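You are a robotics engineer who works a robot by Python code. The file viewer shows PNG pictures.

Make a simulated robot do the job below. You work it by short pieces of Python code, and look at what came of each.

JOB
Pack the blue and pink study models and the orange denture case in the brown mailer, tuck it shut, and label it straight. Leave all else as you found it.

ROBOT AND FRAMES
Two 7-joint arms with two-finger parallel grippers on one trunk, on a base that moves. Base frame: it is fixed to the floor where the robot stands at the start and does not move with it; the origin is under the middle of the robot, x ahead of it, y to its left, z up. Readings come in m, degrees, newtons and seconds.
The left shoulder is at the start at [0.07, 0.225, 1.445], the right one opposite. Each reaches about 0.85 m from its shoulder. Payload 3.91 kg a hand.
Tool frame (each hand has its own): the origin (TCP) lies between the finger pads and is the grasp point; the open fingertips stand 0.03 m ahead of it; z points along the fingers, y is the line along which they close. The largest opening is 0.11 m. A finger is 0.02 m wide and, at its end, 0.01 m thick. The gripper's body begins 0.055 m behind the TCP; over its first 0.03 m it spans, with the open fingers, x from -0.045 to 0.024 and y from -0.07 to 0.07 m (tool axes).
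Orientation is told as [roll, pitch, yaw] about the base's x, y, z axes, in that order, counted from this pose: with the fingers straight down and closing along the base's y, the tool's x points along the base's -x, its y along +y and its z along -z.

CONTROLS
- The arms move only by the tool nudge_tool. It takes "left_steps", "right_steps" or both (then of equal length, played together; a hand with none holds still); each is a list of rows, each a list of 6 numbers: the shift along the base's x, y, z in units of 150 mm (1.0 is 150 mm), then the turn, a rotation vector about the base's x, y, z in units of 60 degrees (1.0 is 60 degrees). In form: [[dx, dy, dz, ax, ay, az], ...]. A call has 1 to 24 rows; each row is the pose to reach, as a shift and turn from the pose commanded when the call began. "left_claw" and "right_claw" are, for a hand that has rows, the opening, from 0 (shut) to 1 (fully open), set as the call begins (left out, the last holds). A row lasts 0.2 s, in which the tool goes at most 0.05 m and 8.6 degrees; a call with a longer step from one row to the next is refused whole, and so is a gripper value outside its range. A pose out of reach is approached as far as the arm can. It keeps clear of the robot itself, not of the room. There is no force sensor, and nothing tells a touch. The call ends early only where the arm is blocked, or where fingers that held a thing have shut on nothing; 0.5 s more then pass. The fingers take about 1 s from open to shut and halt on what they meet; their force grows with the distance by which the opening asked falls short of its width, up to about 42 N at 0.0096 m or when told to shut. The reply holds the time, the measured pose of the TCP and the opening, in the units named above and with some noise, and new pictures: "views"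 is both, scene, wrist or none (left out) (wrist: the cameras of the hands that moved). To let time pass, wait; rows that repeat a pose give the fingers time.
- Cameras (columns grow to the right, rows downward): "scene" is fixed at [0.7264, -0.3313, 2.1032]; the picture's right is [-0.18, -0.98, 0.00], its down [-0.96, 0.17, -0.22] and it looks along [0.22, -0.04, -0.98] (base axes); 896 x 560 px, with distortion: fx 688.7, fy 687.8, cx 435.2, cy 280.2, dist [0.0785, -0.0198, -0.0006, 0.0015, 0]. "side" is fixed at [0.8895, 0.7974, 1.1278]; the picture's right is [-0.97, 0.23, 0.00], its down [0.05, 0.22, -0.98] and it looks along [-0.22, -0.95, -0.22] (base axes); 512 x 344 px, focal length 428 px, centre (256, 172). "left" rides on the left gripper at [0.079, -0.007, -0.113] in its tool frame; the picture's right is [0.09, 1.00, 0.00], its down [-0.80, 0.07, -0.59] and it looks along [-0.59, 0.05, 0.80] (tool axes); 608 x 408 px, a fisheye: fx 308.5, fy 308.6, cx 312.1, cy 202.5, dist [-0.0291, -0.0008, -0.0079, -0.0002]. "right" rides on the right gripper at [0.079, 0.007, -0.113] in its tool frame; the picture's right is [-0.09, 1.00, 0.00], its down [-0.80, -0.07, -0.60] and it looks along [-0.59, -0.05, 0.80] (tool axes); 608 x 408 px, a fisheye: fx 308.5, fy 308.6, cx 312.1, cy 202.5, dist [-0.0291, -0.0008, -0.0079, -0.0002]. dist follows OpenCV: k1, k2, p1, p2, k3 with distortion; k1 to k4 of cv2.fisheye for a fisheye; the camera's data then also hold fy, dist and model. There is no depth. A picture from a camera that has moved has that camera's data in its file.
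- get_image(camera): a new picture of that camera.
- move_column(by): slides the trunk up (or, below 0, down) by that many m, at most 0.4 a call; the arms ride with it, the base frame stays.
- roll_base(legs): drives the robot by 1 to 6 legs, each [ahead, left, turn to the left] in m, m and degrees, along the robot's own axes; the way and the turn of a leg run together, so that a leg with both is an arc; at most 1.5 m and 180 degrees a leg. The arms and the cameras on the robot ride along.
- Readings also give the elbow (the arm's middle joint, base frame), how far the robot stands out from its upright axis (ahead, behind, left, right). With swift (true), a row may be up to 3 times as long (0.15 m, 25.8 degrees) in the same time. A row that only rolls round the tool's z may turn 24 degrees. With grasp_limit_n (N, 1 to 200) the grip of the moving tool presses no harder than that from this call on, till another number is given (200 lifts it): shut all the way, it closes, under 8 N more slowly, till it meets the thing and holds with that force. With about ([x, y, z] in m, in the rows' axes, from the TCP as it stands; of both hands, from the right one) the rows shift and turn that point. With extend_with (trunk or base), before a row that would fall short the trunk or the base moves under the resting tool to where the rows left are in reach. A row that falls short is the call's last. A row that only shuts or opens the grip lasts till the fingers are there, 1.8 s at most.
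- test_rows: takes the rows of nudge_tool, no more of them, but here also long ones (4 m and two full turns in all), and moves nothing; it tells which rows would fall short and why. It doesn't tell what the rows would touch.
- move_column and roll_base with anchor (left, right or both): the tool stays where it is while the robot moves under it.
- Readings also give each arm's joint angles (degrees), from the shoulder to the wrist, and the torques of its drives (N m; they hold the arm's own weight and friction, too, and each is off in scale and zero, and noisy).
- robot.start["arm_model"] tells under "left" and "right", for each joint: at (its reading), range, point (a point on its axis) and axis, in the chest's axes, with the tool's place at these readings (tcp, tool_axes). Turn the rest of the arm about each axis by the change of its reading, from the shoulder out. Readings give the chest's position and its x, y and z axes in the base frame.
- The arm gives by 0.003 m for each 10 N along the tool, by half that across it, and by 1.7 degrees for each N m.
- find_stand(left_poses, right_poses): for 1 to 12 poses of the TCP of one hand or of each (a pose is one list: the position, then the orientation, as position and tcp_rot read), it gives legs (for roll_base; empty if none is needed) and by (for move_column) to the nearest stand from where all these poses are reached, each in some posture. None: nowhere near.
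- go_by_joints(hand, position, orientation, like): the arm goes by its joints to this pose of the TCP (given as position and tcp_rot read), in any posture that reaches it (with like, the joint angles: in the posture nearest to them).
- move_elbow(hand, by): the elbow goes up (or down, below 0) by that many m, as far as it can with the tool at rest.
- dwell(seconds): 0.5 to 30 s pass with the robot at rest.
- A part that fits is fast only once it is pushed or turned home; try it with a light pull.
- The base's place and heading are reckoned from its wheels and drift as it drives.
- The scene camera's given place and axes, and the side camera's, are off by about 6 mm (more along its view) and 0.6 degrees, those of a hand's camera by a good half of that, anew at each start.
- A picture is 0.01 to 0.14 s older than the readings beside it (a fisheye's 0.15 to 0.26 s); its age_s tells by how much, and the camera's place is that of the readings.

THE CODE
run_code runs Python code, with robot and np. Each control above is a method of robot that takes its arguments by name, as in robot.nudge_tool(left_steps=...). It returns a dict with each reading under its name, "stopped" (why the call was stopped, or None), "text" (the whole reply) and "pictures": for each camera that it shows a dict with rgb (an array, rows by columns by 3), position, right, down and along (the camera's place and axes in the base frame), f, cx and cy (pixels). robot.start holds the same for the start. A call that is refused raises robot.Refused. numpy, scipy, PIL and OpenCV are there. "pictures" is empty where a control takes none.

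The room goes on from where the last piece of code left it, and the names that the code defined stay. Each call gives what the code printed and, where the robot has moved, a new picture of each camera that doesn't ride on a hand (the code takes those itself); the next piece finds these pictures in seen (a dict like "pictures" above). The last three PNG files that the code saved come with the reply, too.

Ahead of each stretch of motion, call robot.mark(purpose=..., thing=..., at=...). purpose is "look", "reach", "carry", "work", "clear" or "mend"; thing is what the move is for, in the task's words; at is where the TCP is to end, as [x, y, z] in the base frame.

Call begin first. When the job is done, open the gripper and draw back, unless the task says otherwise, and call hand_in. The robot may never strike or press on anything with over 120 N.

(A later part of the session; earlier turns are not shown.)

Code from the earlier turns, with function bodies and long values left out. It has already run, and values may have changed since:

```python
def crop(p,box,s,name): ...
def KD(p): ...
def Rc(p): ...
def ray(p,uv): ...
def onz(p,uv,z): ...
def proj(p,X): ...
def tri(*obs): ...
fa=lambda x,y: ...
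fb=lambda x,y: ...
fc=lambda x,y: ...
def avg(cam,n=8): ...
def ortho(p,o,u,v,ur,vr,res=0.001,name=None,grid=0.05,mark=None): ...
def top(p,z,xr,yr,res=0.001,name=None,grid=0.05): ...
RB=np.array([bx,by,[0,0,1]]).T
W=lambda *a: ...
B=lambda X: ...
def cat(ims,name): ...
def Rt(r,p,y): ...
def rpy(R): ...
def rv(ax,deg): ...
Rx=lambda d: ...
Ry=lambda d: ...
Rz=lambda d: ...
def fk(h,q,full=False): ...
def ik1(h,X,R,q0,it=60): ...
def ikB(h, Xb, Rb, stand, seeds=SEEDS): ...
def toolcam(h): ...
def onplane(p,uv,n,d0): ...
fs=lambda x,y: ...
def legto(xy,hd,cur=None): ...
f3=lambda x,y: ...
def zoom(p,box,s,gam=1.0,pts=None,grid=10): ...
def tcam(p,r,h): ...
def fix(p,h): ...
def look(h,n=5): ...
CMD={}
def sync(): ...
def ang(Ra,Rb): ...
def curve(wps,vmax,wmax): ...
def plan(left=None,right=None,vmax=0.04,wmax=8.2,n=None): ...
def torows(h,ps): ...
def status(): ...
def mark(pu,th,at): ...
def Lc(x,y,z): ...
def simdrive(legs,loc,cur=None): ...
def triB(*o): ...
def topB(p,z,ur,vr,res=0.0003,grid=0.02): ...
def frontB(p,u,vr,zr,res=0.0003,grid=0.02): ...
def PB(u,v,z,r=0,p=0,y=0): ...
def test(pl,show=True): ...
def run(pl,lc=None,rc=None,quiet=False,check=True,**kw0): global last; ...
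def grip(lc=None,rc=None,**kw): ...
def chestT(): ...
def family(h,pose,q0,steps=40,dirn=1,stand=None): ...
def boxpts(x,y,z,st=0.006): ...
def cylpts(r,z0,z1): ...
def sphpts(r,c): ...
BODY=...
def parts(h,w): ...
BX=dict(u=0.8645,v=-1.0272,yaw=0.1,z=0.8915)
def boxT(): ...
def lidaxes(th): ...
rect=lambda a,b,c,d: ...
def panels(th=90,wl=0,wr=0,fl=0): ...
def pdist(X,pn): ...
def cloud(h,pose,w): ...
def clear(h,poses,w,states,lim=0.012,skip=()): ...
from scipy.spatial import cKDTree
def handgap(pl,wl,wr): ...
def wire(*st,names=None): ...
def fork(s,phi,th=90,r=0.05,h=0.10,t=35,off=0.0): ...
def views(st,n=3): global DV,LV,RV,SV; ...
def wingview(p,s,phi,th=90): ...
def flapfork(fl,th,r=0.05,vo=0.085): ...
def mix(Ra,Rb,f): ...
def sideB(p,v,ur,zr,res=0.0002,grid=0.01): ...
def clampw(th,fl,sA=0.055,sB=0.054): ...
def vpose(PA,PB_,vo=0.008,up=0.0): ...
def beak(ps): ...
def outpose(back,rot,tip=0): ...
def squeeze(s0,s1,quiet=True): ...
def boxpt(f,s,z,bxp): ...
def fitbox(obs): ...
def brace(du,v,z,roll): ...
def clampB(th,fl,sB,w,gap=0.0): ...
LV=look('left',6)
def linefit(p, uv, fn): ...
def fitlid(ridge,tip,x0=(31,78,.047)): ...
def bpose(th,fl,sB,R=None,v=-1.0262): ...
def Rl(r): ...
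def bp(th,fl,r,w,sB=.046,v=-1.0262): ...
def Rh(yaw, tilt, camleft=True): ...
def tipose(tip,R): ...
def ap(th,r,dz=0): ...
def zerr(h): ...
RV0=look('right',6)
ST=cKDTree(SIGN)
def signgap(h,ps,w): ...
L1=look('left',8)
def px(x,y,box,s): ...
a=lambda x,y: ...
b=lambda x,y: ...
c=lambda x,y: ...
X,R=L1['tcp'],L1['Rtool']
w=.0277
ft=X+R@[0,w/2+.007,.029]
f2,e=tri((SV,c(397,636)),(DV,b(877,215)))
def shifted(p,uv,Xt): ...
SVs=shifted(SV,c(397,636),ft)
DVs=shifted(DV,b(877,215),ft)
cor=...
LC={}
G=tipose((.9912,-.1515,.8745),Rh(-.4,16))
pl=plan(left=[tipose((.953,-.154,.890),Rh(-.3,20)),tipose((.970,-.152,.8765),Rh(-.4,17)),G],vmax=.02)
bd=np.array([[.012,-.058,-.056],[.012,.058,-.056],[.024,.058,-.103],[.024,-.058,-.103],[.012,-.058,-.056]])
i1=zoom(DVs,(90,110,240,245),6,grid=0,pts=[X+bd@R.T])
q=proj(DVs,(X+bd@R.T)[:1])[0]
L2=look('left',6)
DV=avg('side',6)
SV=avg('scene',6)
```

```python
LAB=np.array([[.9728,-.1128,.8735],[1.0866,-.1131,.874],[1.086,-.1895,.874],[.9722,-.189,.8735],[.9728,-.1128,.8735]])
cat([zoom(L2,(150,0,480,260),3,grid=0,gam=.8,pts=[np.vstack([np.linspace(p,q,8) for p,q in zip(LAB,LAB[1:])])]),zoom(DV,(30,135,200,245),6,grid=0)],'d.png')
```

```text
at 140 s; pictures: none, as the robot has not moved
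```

```python
cat([zoom(L2,(170,0,470,260),3,grid=0,gam=.8,pts=[np.vstack([np.linspace(p,q,8) for p,q in zip(LAB,LAB[1:])])]),zoom(DV,(30,135,200,245),6,grid=0)],'a.png')
```

```text
at 140 s; pictures: a.png
```

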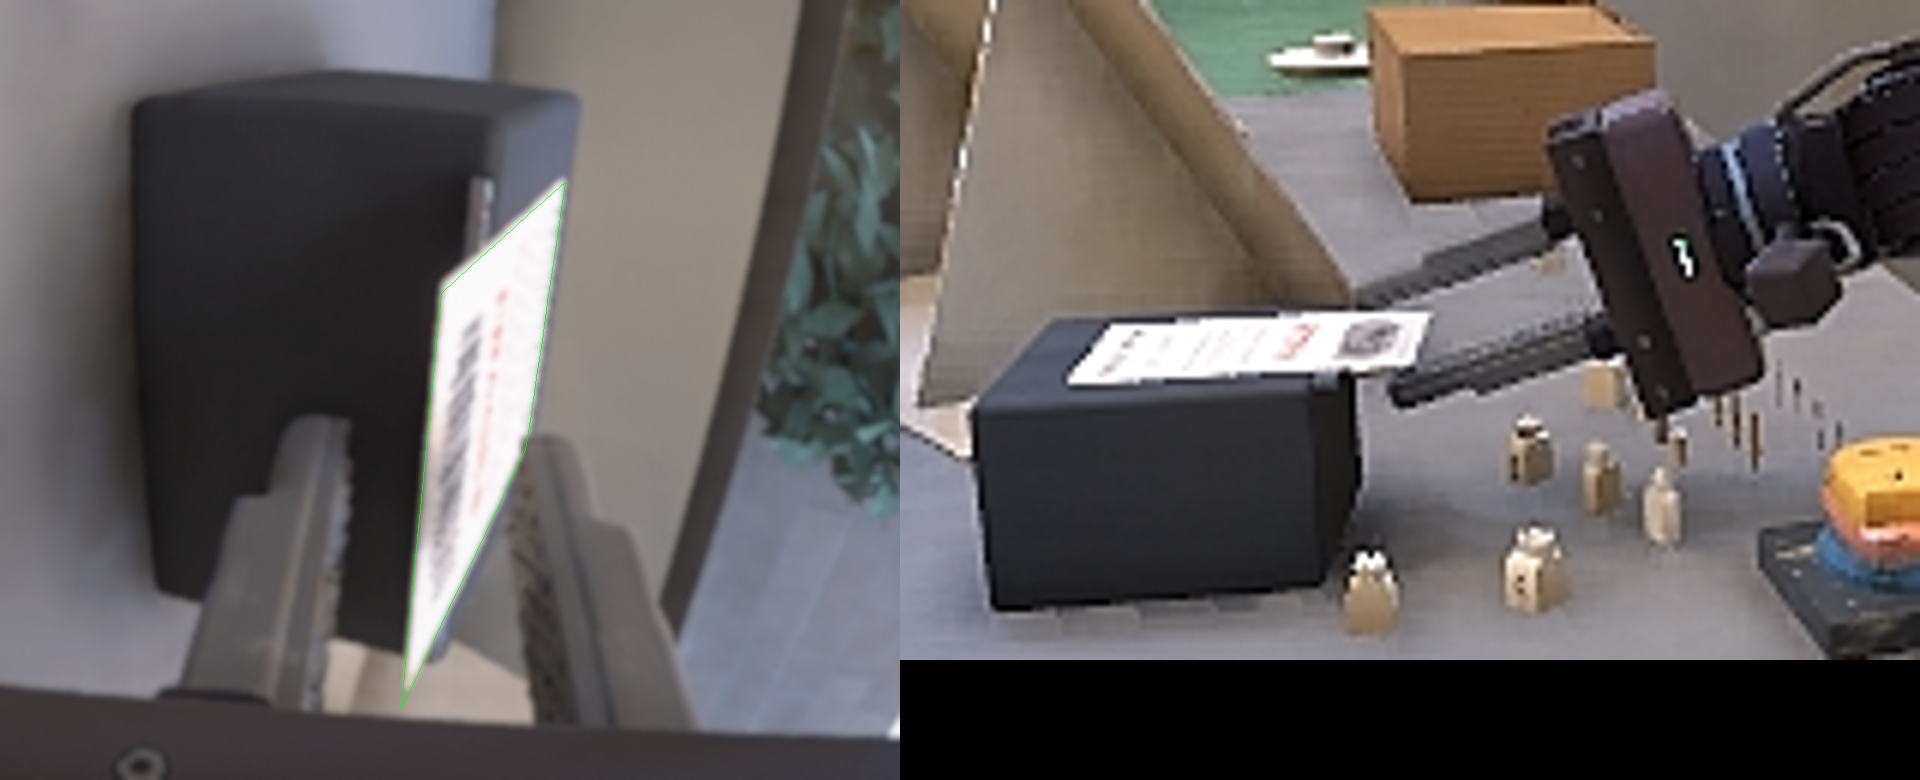

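```python
G2=(G[0]+[0,-.002,.0025],G[1])
mark('reach','label',G2[0])
try: run({'left':[G2]},lc=0,check=False)
except RuntimeError as e: print(e)
def lv(n=4):
    global LV,DV,SV
    LV=look('left',n);DV=avg('side',n);SV=avg('scene',n)
    cat([zoom(LV,(170,0,470,260),3,grid=0,gam=.8),zoom(DV,(30,115,200,245),6,grid=0)],'a.png')
lv()
```

```text
t 141.5 stopped None chest [ 0.454  -0.8094  1.4411]
left W [ 0.9655 -0.1509  0.8892] B [ 0.9154 -0.342   0.8892] rpyB [  74.8    0.1 -101.8] err [2.2 2.4 4.2] 0.8 w 0.0 
   q [20.0, 41.1, -106.1, 25.1, 67.2, 7.4, 17.5] elbowB [ 0.5987 -0.3998  1.2154] 
   tq [2.93, 9.79, -0.53, -2.34, -0.76, 0.42, -0.05]
right W [ 1.0727 -0.932   1.0101] B [ 0.8634 -1.1287  1.0101] rpyB [-18.2   0.3 180. ] err [1.9 1.5 0.4] 0.0 w 0.0746 
   q [94.9, 67.9, -131.8, 99.7, -43.5, 11.6, -59.6] elbowB [ 0.6508 -1.3048  1.4384] 
   tq [12.1, -0.75, 7.39, 0.2, 0.35, 0.24, 0.04]
at 141 s; pictures: scene, side, a.png
```

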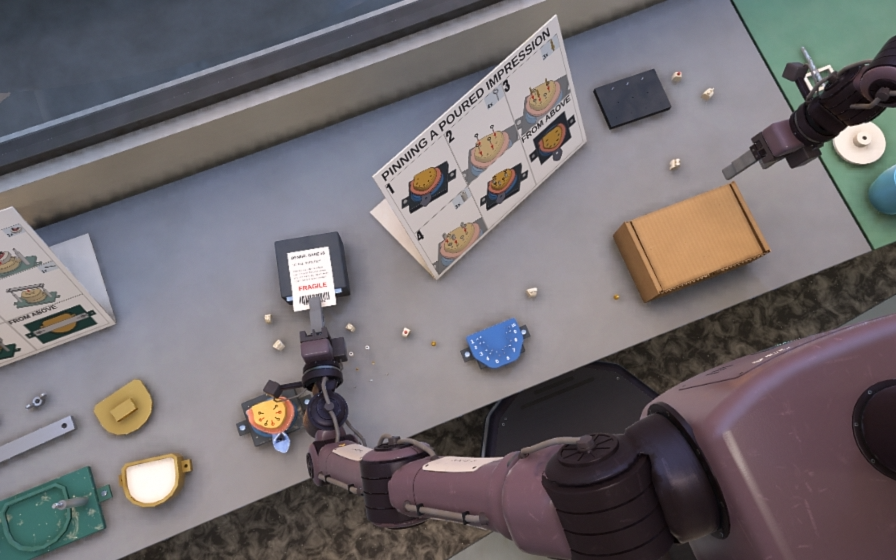

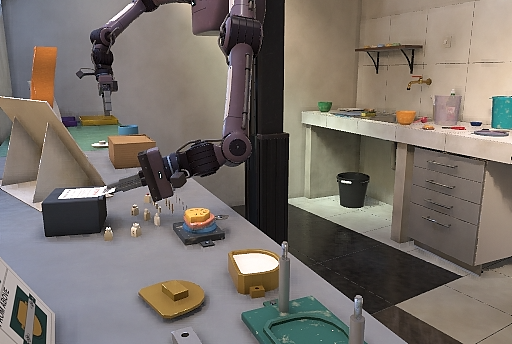

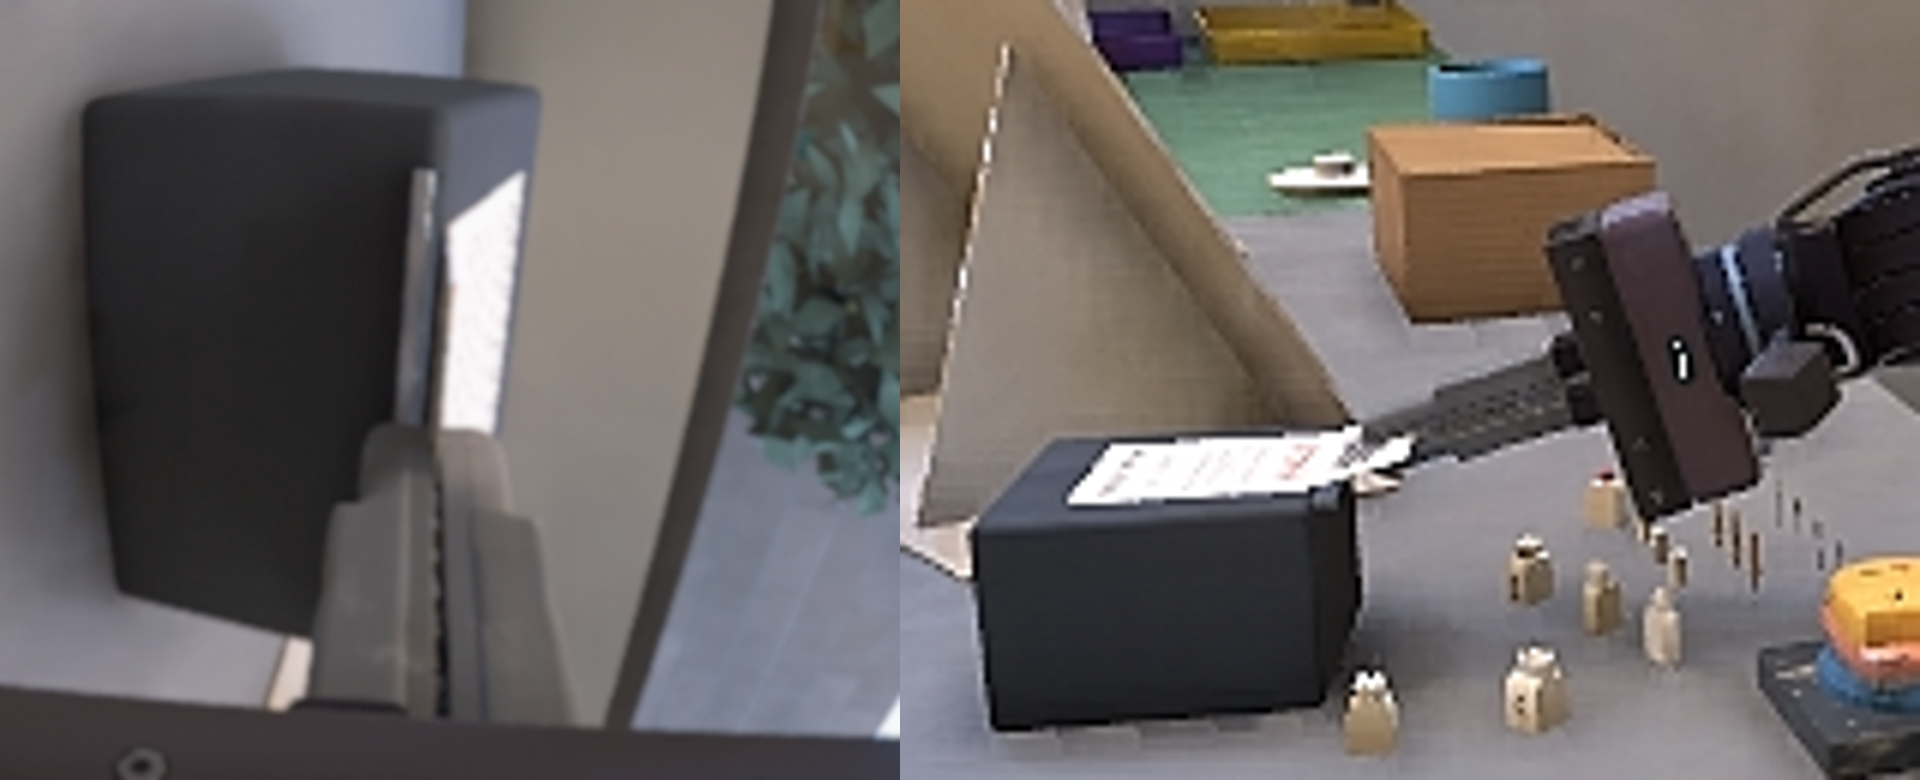

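```python
i0=zoom(avg('side',10),(45,165,135,215),10,grid=0)
t0_=G2[0]+G2[1][:,2]*.029
P1=tipose(t0_+[.004,0,.02],Rh(-.4,18));P2=tipose(t0_+[.013,0,.065],Rh(-.4,22))
pl=plan(left=[P1,P2],vmax=.013)
mark('work','label: peel off the dispenser',P2[0])
try: run(pl)
except RuntimeError as e: print(e)
lv();cat([i0,zoom(SV,(260,225,380,345),4.2,grid=0)],'b.png')
```

```text
t 143.4 stopped None chest [ 0.4564 -0.8074  1.4397]
left W [ 0.9779 -0.1514  0.951 ] B [ 0.9275 -0.3449  0.951 ] rpyB [  67.9   -0.2 -102.1] err [ 0.6  1.9 -1.9] 0.2 w 0.0 
   q [41.9, 64.7, -120.0, 67.0, 54.2, 2.0, 3.3] elbowB [ 0.6087 -0.3185  1.3261] 
   tq [7.53, 11.19, 3.04, -1.49, 1.87, 0.0, 0.11]
right W [ 1.0732 -0.9308  1.0103] B [ 0.8641 -1.1276  1.0103] rpyB [-18.1   0.3 180. ] err [2.4 2.7 0.6] 0.1 w 0.0746 
   q [95.1, 68.2, -131.8, 99.9, -43.6, 11.4, -59.6] elbowB [ 0.65   -1.3049  1.4394] 
   tq [12.04, -0.89, 7.38, 0.15, 0.38, 0.25, -0.01]
at 143 s; pictures: scene, side, a.png, b.png
```

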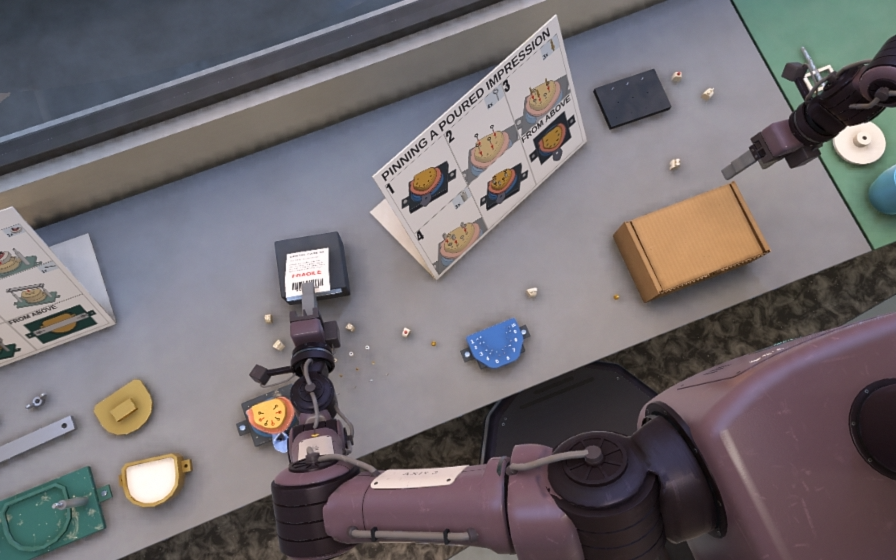

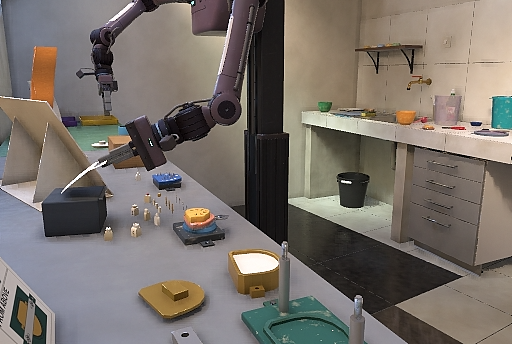

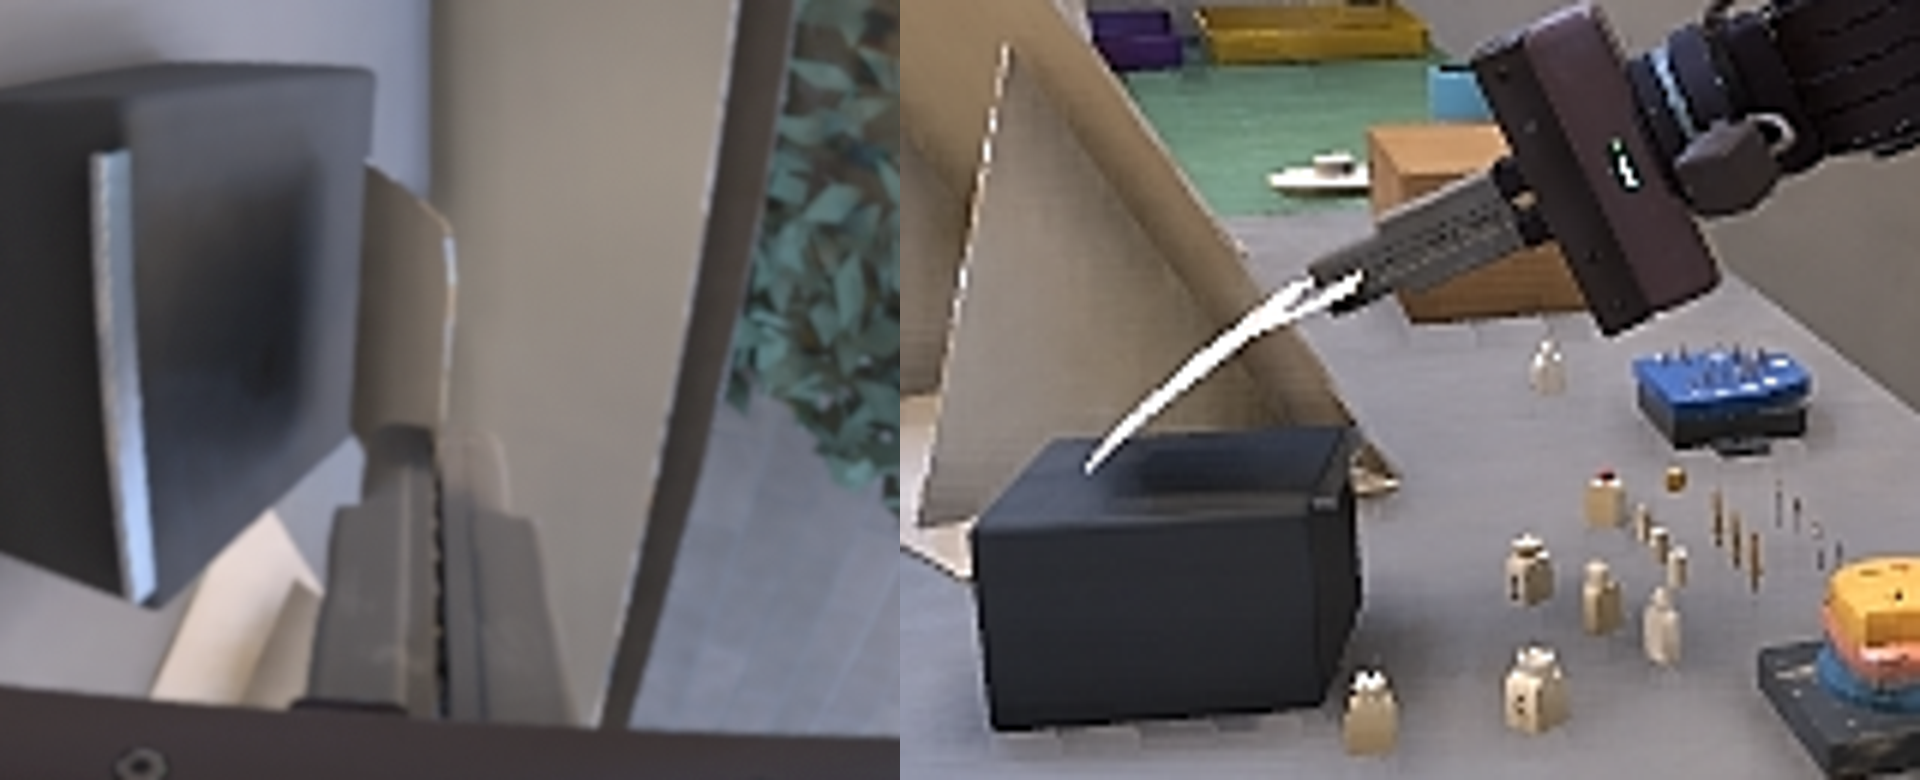

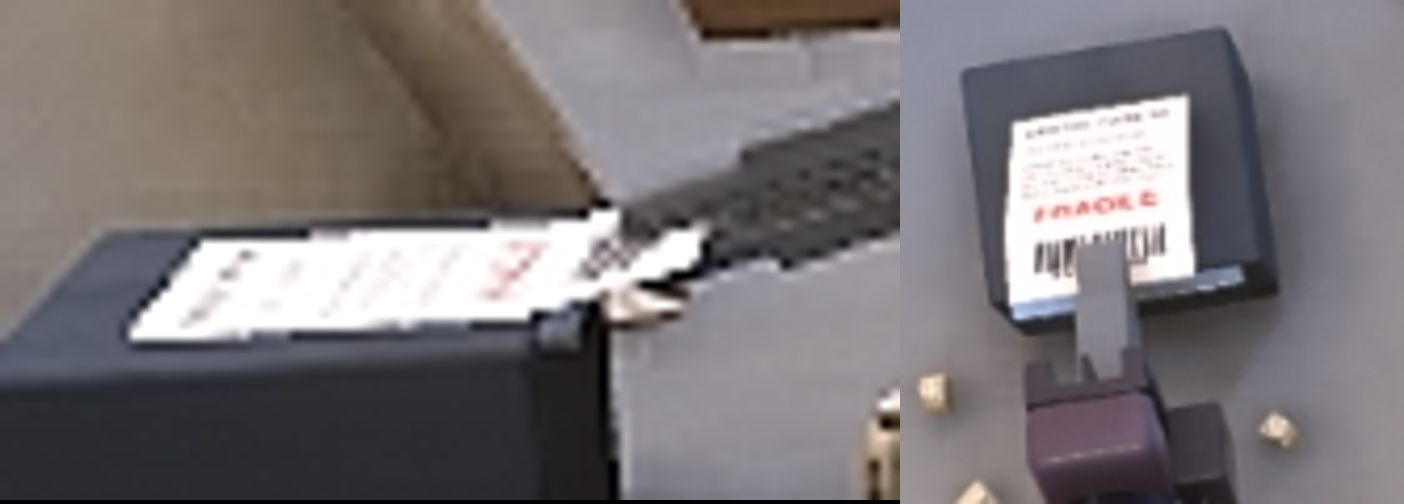

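```python
LV=look('left',10);DV=avg('side',12);SV=avg('scene',12)
cat([zoom(LV,(270,40,350,160),8,grid=10,gam=.7),zoom(DV,(55,150,115,200),14,grid=10)],'a.png')
cat([zoom(SV,(272,235,345,310),12,grid=10,gam=1.6)],'b.png')
```

```text
at 143 s; pictures: a.png, b.png
```

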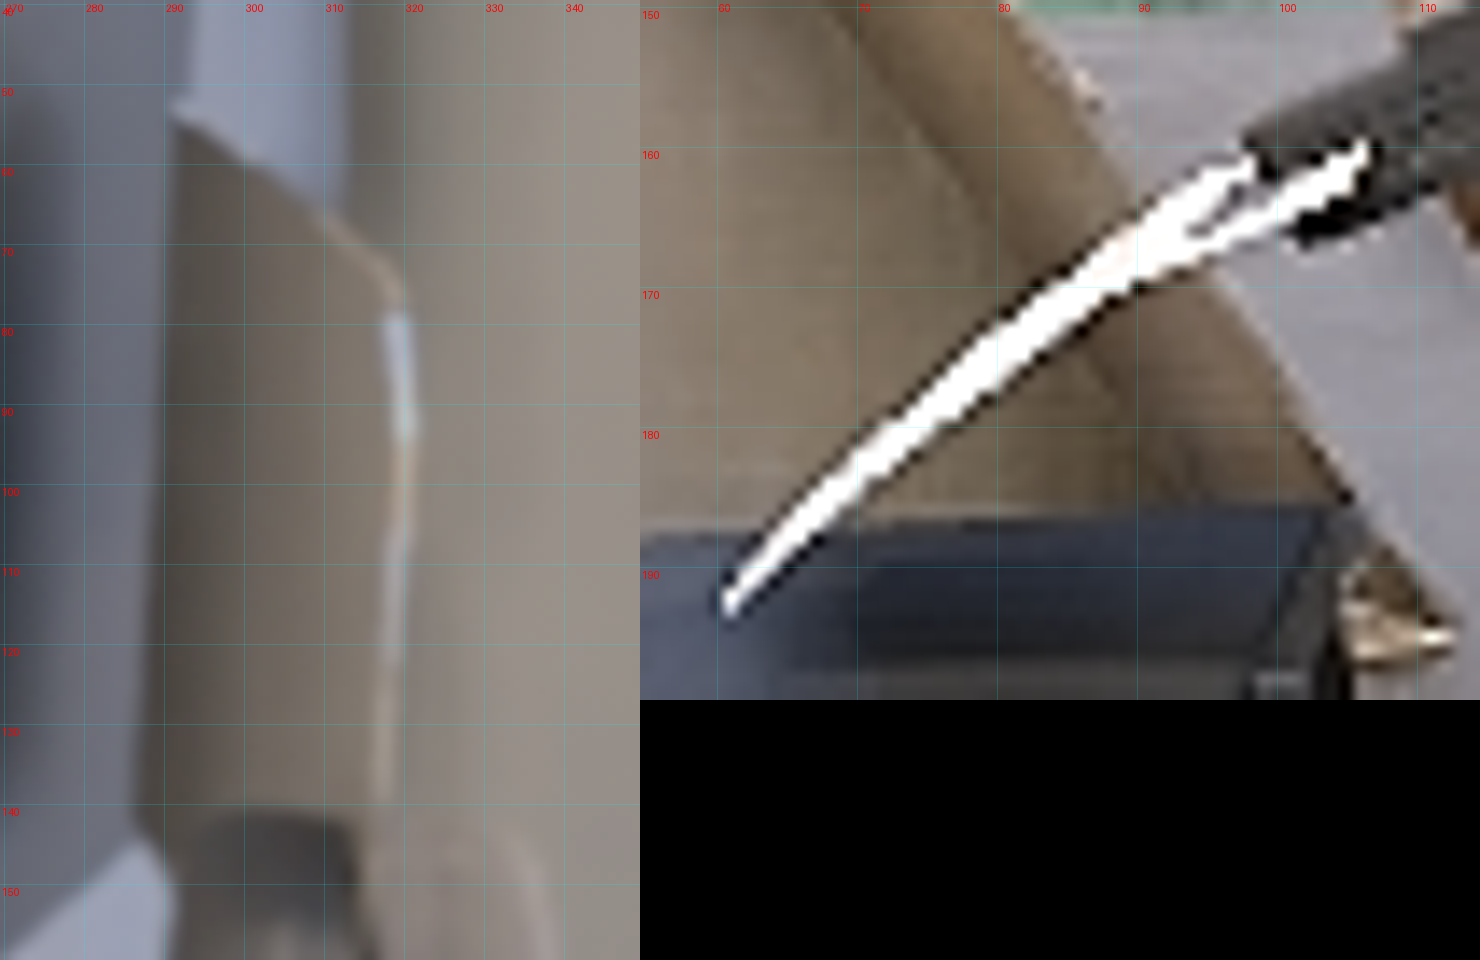

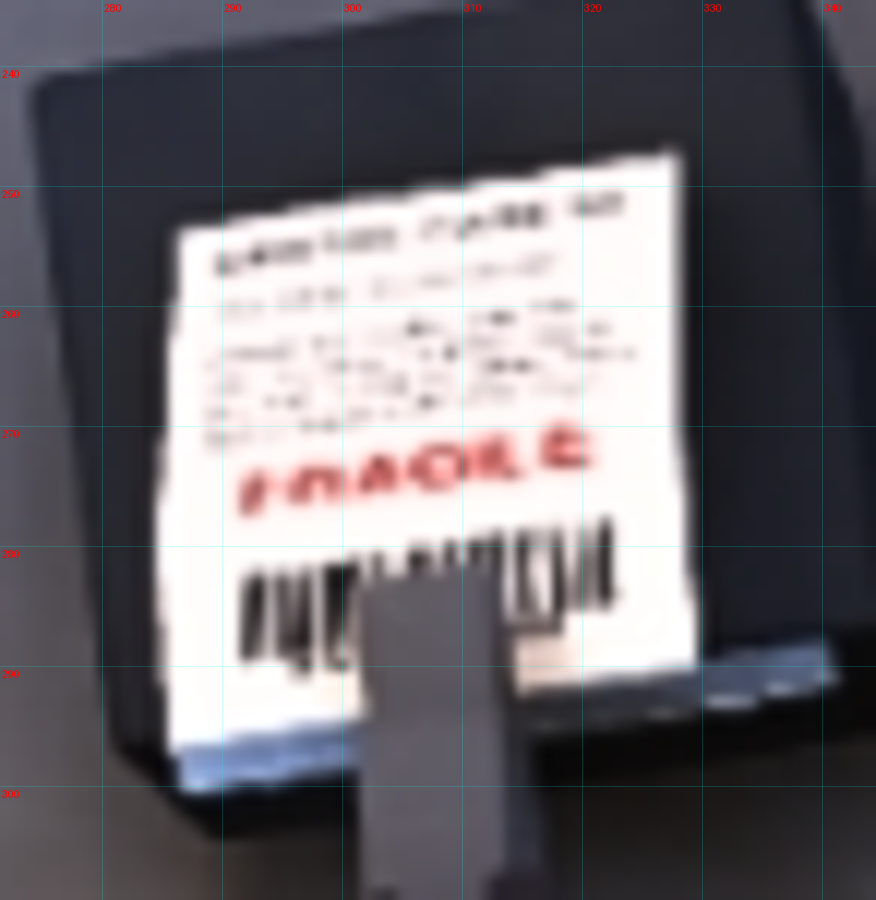

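```python
a=lambda x,y:px(x,y,(270,40),8);b=lambda x,y:px(x-640,y,(55,150),14);c=lambda x,y:px(x,y,(272,235),12)
X,R=LV['tcp'],LV['Rtool'];T=lambda P:((np.array(P)-X)@R).round(4)
SVs=shifted(SV,c(432,570),X+R@[0,.007,.029]);DVs=shifted(DV,b(1245,133),X+R@[0,.007,.029])
FL_,e1=tri((LV,a(175,114)),(SVs,c(177,231)));FR_,e2=tri((LV,a(131,822)),(SVs,c(680,151)))
print('FL',FL_,T(FL_),e1,'FR',FR_,T(FR_),e2,np.linalg.norm(FL_-FR_))
print('FL side',tri((DVs,b(722,614)),(SVs,c(177,231))))
NL=onplane(SVs,c(169,752),R[:,1],X);NR=onplane(SVs,c(698,668),R[:,1],X)
print(T(NL),T(NR))
RV=look('right',10)
cat([zoom(RV,(150,55,410,250),6,grid=10)],'a.png')
```

```text
shift [-0.0122  0.009  -0.0018]
 shift [-0.0077  0.0002 -0.0065]
FL [ 1.0825 -0.1147  0.8868] [ 0.0395 -0.0203  0.1195] [0.0009, 0.0009] FR [ 1.0821 -0.1902  0.8867] [-0.036  -0.0207  0.12  ] [0.0002, 0.0002] 0.07549987287085075
FL side (array([ 1.082 , -0.1138,  0.8858]), [0.0011, 0.0011])
[ 0.3466 -0.3015  0.212 ] [ 0.1614 -0.3016  0.2122]
at 143 s; pictures: a.png
```

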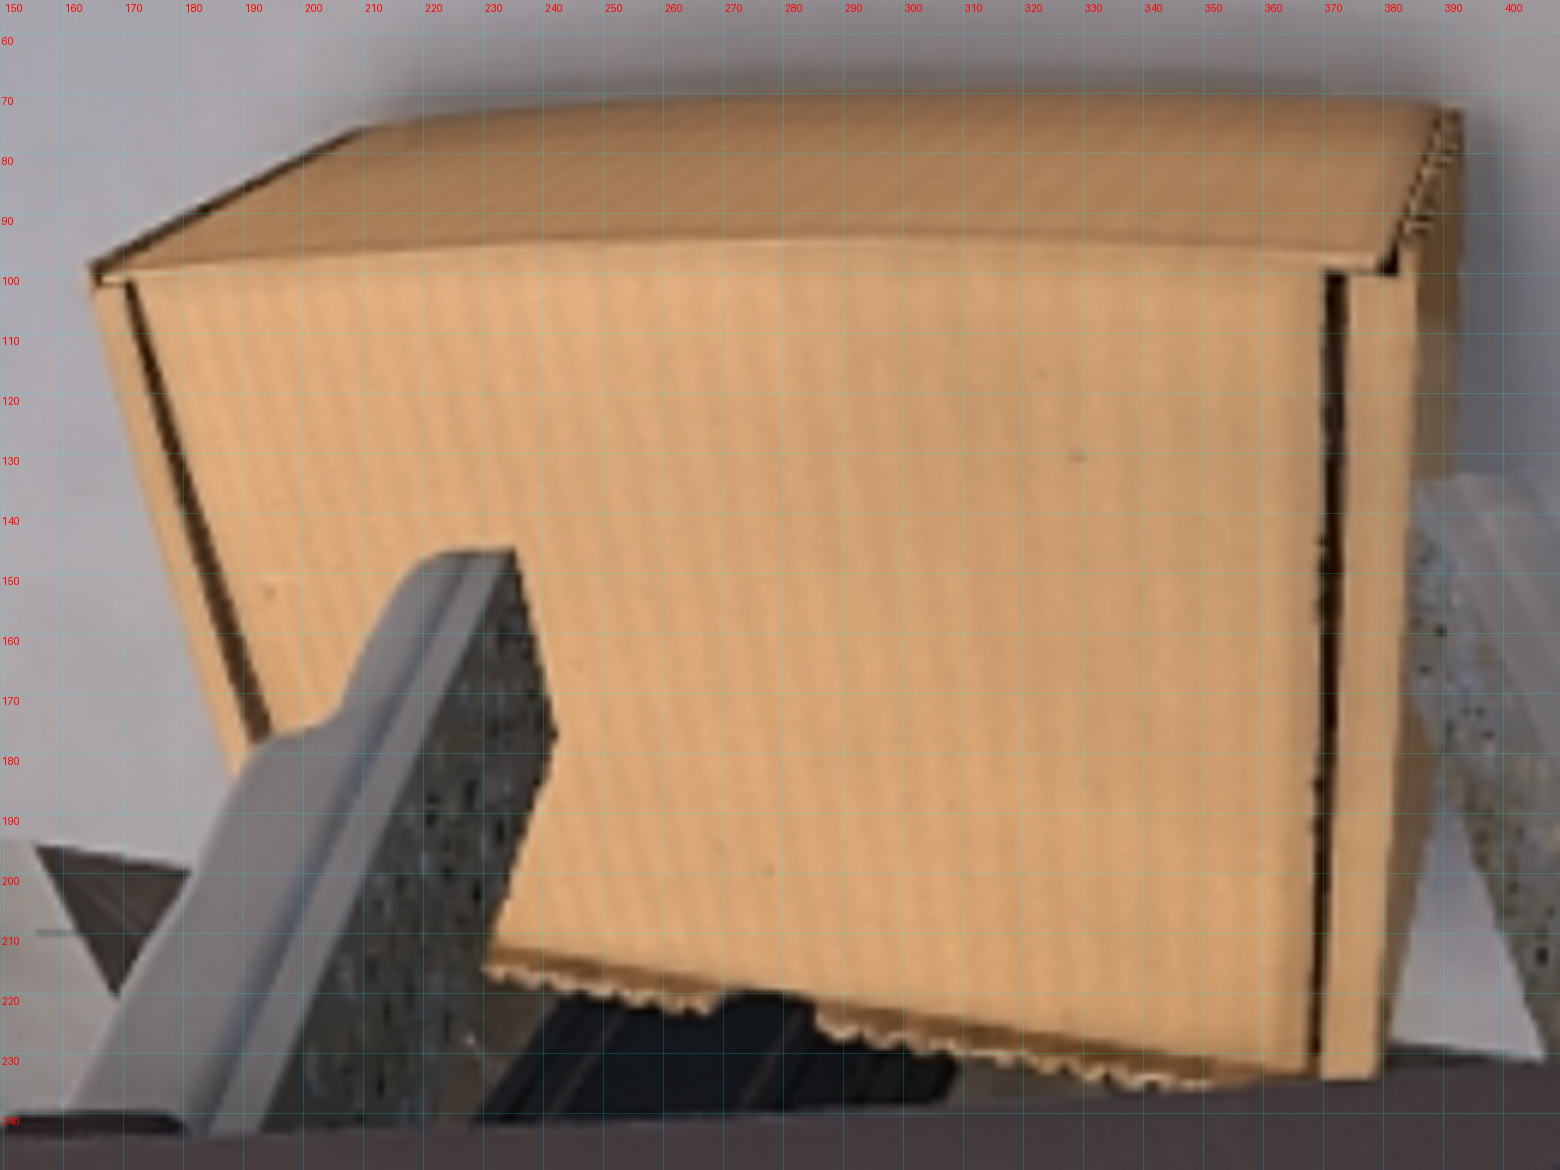

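```python
NL=onplane(SVs,c(169,752),R[:,1],X@R[:,1]);NR=onplane(SVs,c(698,668),R[:,1],X@R[:,1]);print(T(NL),T(NR))
r_=lambda x,y:px(x,y,(150,55),6)
for nm,pts,z in [('back',[(130,268),(450,244),(850,236),(1150,242),(1370,254)],.8915),('front',[(495,944),(780,988),(1050,1030),(1300,1070)],.888),('right',[(1324,280),(1320,650),(1309,1060)],.8905),('left',[(134,283),(195,500),(272,728)],.8905)]:
    print(nm,[B(onz(RV,r_(*p),z))[:2].round(4).tolist() for p in pts])
# scene camera: the lid's direction against the label's
sc=lambda x,y:px(x,y,(570,110),3.6)
P=[B(onz(SV,sc(*p),.891)) for p in [(198,404),(590,258),(722,510),(325,663)]];print(np.round(P,4))
print('lid yaw by scene',np.degrees(np.arctan2(P[1][0]-P[0][0],P[0][1]-P[1][1])),np.degrees(np.arctan2(P[2][0]-P[3][0],P[3][1]-P[2][1])))
```

```text
[ 0.04 -0.    0.01] [-0.0356 -0.      0.0093]
back [[0.8706, -0.9436], [0.8697, -1.0107], [0.8687, -1.0745], [0.8683, -1.1151], [0.8681, -1.1429]]
front [[0.7323, -0.9821], [0.7325, -1.0422], [0.7321, -1.0918], [0.7311, -1.1346]]
right [[0.864, -1.137], [0.8107, -1.1364], [0.7358, -1.1364]]
left [[0.8675, -0.9427], [0.8262, -0.9433], [0.779, -0.9454]]
[[ 0.8736 -0.935   0.891 ]
 [ 0.8699 -1.1502  0.891 ]
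 [ 0.7269 -1.1487  0.891 ]
 [ 0.7287 -0.9351  0.891 ]]
lid yaw by scene -0.9793202315188282 -0.49915624774106543
at 143 s; pictures: none, as the robot has not moved
```

```python
BX.update(u=.869,v=-1.040,yaw=-.7)
YL=-90.7
def LP(u,v,z,yaw=YL,tilt=11): return tipose(W(u,v,z),Rh(yaw+11.6,tilt))
HOV=LP(.7985,-1.010,.950)
wp=[LP(.925,-.375,.982,-22,20),LP(.85,-.55,1.005,-51,17),LP(.808,-.80,1.0,-79,13),LP(.799,-.965,.975,-89.5,11),HOV]
RHOV=PB(.80,-1.085,.99,0,0,179.3)
pl=plan(left=wp,right=[RHOV]);print(len(pl['left']))
LABT=np.array([[x,-.022*((z-.029)/.091)**2*(z>.029),z] for x in np.linspace(-.036,.04,5) for z in np.linspace(.01,.12,9)])
lab=[(p[0]+LABT@p[1].T)@RB for p in pl['left']]
print('label-sign',min(ST.query(l)[0].min() for l in lab).round(3),'label low',[round(l[:,2].min(),3) for l in lab])
print('label-right hand',min(cKDTree(np.vstack(list(cloud('right',r,.03).values()))).query(l)[0].min() for l,r in zip(lab,pl['right'])))
signgap('left',pl['left'],0);signgap('right',pl['right'],.07);handgap(pl,0,.03);clear('left',pl['left'],0,(0,90,90,90),lim=.03);test(pl)
```

```text
19
label-sign 0.055 label low [np.float64(0.905), np.float64(0.932), np.float64(0.942), np.float64(0.949), np.float64(0.953), np.float64(0.956), np.float64(0.958), np.float64(0.959), np.float64(0.959), np.float64(0.959), np.float64(0.959), np.float64(0.959), np.float64(0.958), np.float64(0.956), np.float64(0.952), np.float64(0.946), np.float64(0.938), np.float64(0.922), np.float64(0.911)]
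label-right hand 0.024592258796613874
sign gap 0.14
sign gap 0.293
hand gap 0.048 row 18
left near: {('body', 'sl'): (0.0241, 18), ('body', 'sli'): (0.0281, 18)}
19 rows: every row is in reach
at 143 s; pictures: scene, side
```

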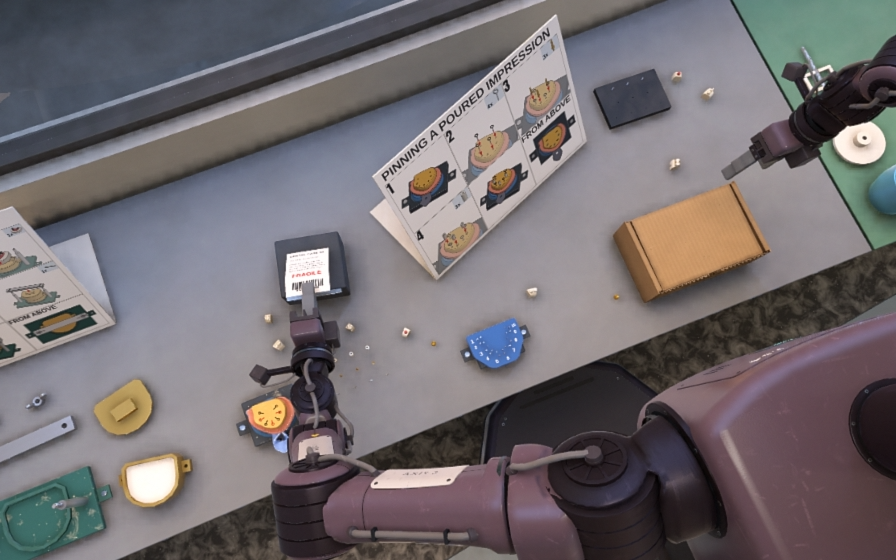

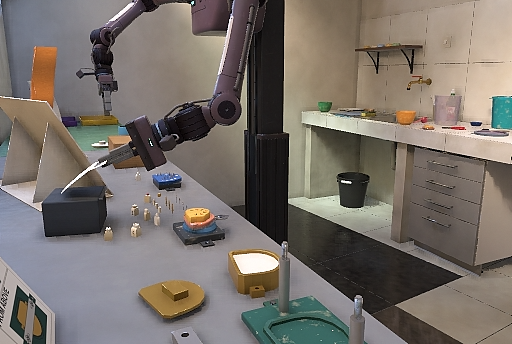

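```python
RHOV=PB(.802,-1.108,.995,-5,0,179.3)
wp=[LP(.92,-.372,.985,-22,20),LP(.84,-.55,1.008,-51,17),LP(.805,-.80,1.0,-79,13),LP(.799,-.965,.975,-89.5,11),HOV]
cl=curve([CMD['left']]+wp,.04,8.2);cr=curve([CMD['right'],RHOV],.04,8.2)
w_=np.ones(22);w_[[0,1]]=.35,.7;w_[[-3,-2,-1]]=.75,.5,.22;f=np.cumsum(w_)/w_.sum()
pl={'left':[cl[1](x) for x in f],'right':[cr[1](x) for x in f]}
mark('carry','label',HOV[0])
run(pl,rc=0)
def lv2(n=5):
    global LV,RV,SV,DV
    LV=look('left',n);RV=look('right',n);SV=avg('scene',n);DV=avg('side',n)
    cat([zoom(LV,(130,0,470,260),2.6,grid=0,gam=.8),zoom(RV,(90,0,490,260),2.6,grid=0)],'a.png')
    cat([zoom(SV,(570,110,830,330),3.6,grid=0),zoom(DV,(75,70,195,185),7,grid=0)],'b.png')
lv2()
```

```text
t 148.3 stopped None chest [ 0.4549 -0.8104  1.4409]
left W [ 0.9806 -0.8015  0.9535] B [ 0.7994 -0.9823  0.9535] rpyB [ 78.8  -0.3 179.4] err [ 0.7 -0.6 -2. ] 0.4 w 0.0 
   q [45.7, 12.7, -115.9, 68.0, 19.4, 26.5, -38.6] elbowB [ 0.727  -0.5342  1.2256] 
   tq [11.15, -2.21, 4.57, 4.12, 1.37, 0.57, 0.01]
right W [ 1.0102 -0.9231  0.9959] B [ 0.804  -1.1074  0.9959] rpyB [ -5.   -0.1 179.5] err [1.8 1.  0.9] 0.2 w 0.0 
   q [83.2, 70.0, -120.2, 113.0, -53.1, -12.0, -51.0] elbowB [ 0.6406 -1.3064  1.4157] 
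   tq [10.24, 0.99, 6.87, 1.38, 0.13, 0.1, 0.02]
at 148 s; pictures: scene, side, a.png, b.png
```

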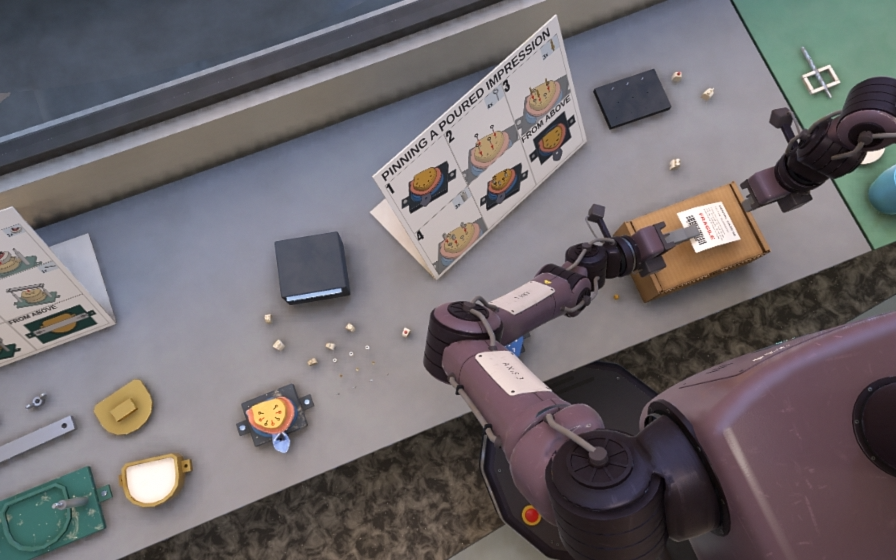

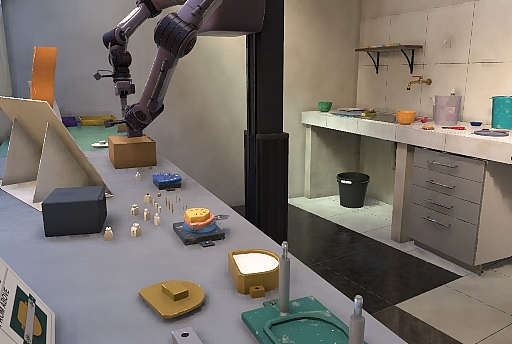

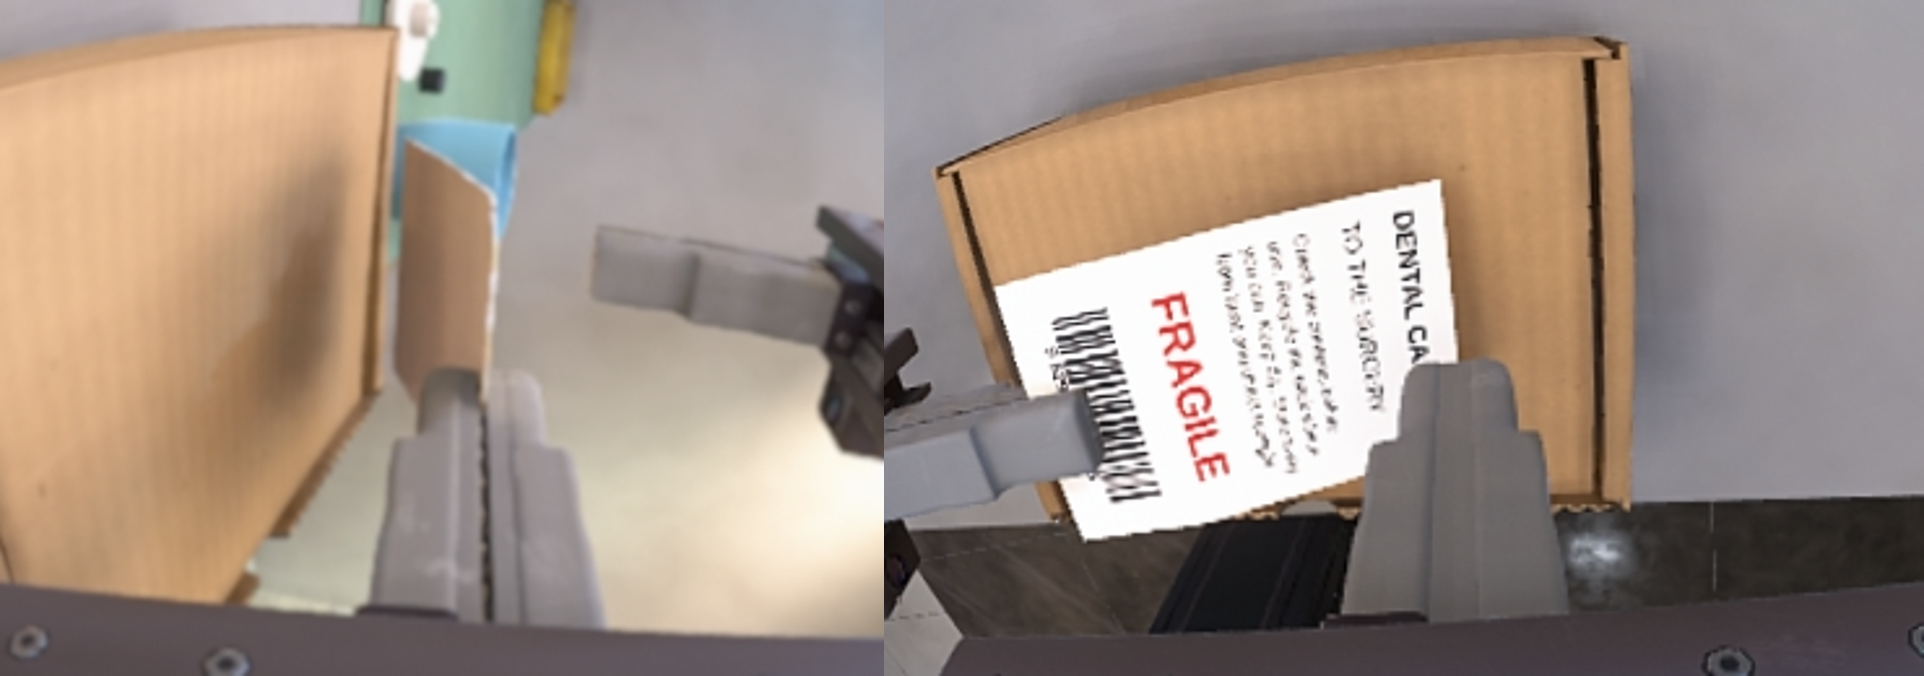

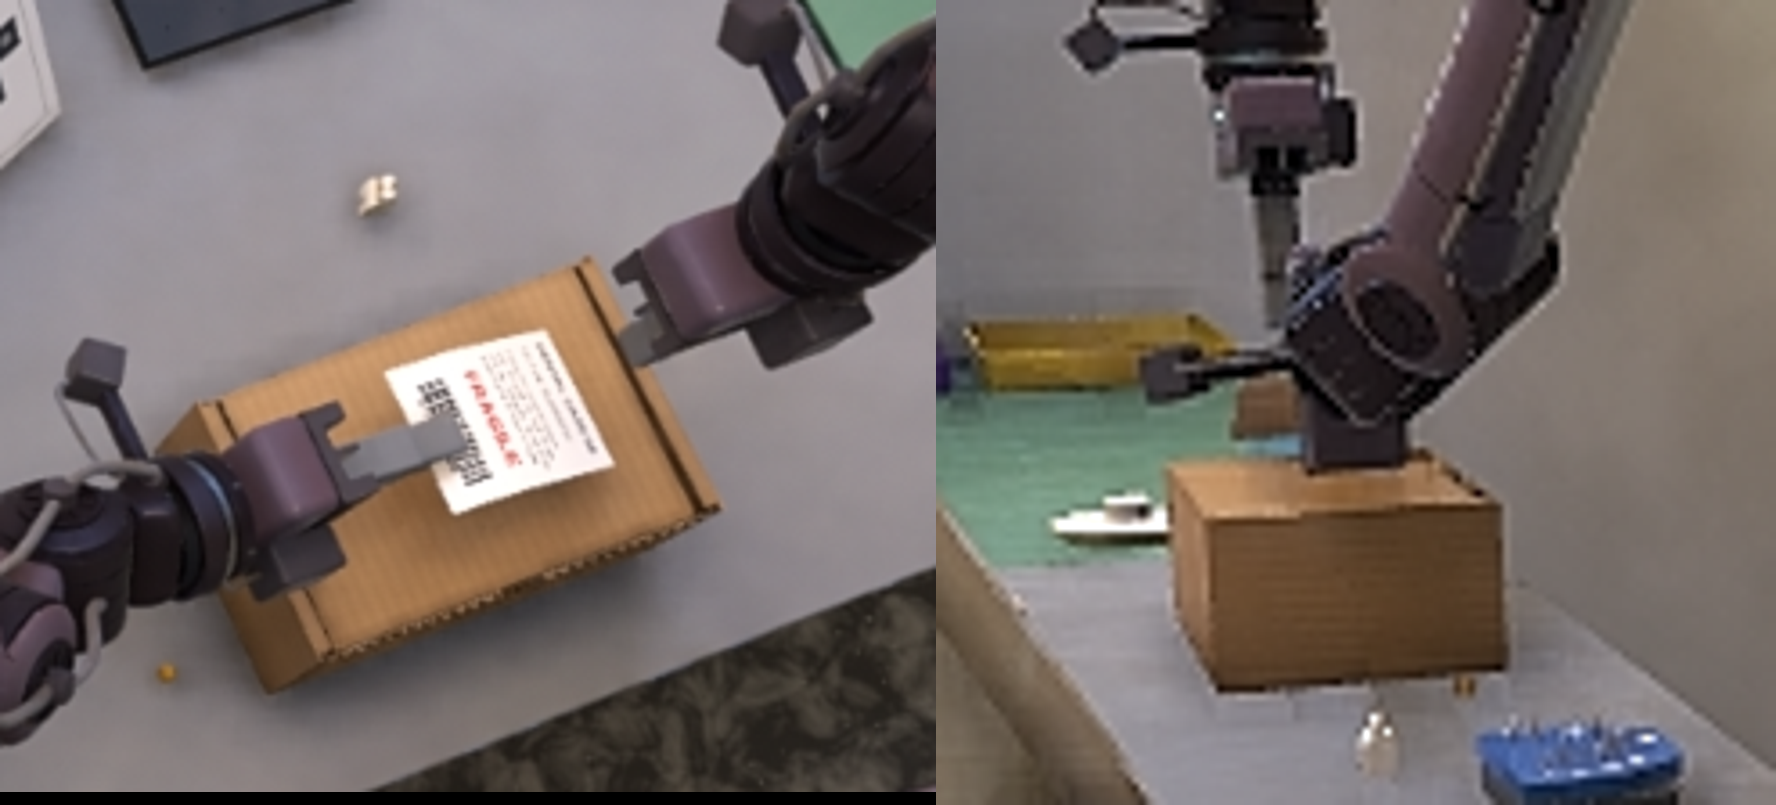

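```python
from scipy.ndimage import map_coordinates
l_=lambda x,y:px(x,y,(130,0),2.6);r_=lambda x,y:px(x-884,y,(90,0),2.6)
def edge(p,uv0,uv1,ch=2,n=14,hw=3,sign=0):
    # sub-pixel points of the strongest step across the chord uv0-uv1
    uv0,uv1=np.array(uv0),np.array(uv1);d=(uv1-uv0)/np.linalg.norm(uv1-uv0);m=np.array([-d[1],d[0]]);s=np.arange(-hw,hw+.01,.25);out=[]
    im=p['rgb'][...,ch].astype(float)
    for t in np.linspace(.08,.92,n):
        q=uv0+(uv1-uv0)*t;pr=np.mean([map_coordinates(im,(q+d*k+np.outer(s,m))[:,::-1].T,order=1) for k in(-2,-1,0,1,2)],0)
        g=np.gradient(pr);g=np.abs(g) if sign==0 else np.clip(g*sign,0,None);g=np.clip(g-.5*g.max(),0,None);out.append(q+m*(g@s)/g.sum())
    return np.array(out)
def dirn(p,pts,z):
    P=np.array([B(onz(p,q,z))[:2] for q in pts]);c_=P.mean(0);v=np.linalg.svd(P-c_)[2];a_=np.degrees(np.arctan2(v[0][1],v[0][0]))
    return round((a_+45)%90-45,2),c_.round(4),round(float(np.abs((P-c_)@v[1]).max()),4)
X,R=LV['tcp'],LV['Rtool'];zn=(X+R@[0,0,.0096])[2]
FLc,e=tri((LV,l_(406,140)),(RV,r_(1441,180)));print('far-back corner',B(FLc),e,T(FLc),'near z',zn)
print('R near edge',dirn(RV,np.r_[edge(RV,r_(995,286),r_(1027,390),n=6),edge(RV,r_(1060,485),r_(1084,542),n=4)],zn),B(onz(RV,r_(995,286),zn)),B(onz(RV,r_(1084,542),zn)))
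print('R far edge',dirn(RV,edge(RV,r_(1441,180),r_(1459,358)),FLc[2]))
print('R box right outer',dirn(RV,edge(RV,r_(1597,70),r_(1604,490),ch=0,sign=-1,hw=2.5),.891))
print('S near edge',dirn(SV,np.r_[edge(SV,sc(385,371),sc(410,425),n=5,hw=2),edge(SV,sc(433,470),sc(453,516),n=5,hw=2)],zn))
print('S far edge',dirn(SV,edge(SV,sc(547,330),sc(615,465),hw=2),FLc[2]))
print('S box back',dirn(SV,edge(SV,sc(200,403),sc(588,258),hw=2),.891),'right',dirn(SV,edge(SV,sc(655,380),sc(722,508),hw=2),.891))
print('box corner',tri((LV,l_(396,28)),(RV,r_(1628,55))),'speck',tri((LV,l_(42,491)),(RV0,(194.3,153.5))))
cat([zoom(LV,(130,0,400,260),4,grid=10,gam=1.3)],'a.png')
```

```text
far-back corner [ 0.8359 -1.0982  0.9048] [0.0008, 0.0008] [ 0.0389 -0.0252  0.1233] near z 0.9515775045476927
R near edge (np.float64(-1.0), array([ 0.8043, -0.9948]), 0.0003) [ 0.8395 -0.9961  0.9516] [ 0.763  -0.994   0.9516]
R far edge (np.float64(-0.89), array([ 0.8124, -1.0978]), 0.0003)
R box right outer (np.float64(-0.71), array([ 0.8013, -1.1382]), 0.0003)
S near edge (np.float64(-1.04), array([ 0.8039, -0.9998]), 0.0004)
S far edge (np.float64(-0.8), array([ 0.8032, -1.1048]), 0.0002)
S box back (np.float64(-1.2), array([ 0.8722, -1.0427]), 0.0014) right (np.float64(-1.29), array([ 0.7636, -1.1509]), 0.0011)
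box corner (array([ 1.0798, -0.9504,  0.885 ]), [0.001, 0.001]) speck (array([ 0.9833, -0.7661,  0.8894]), [0.0011, 0.0011])
at 148 s; pictures: a.png
```

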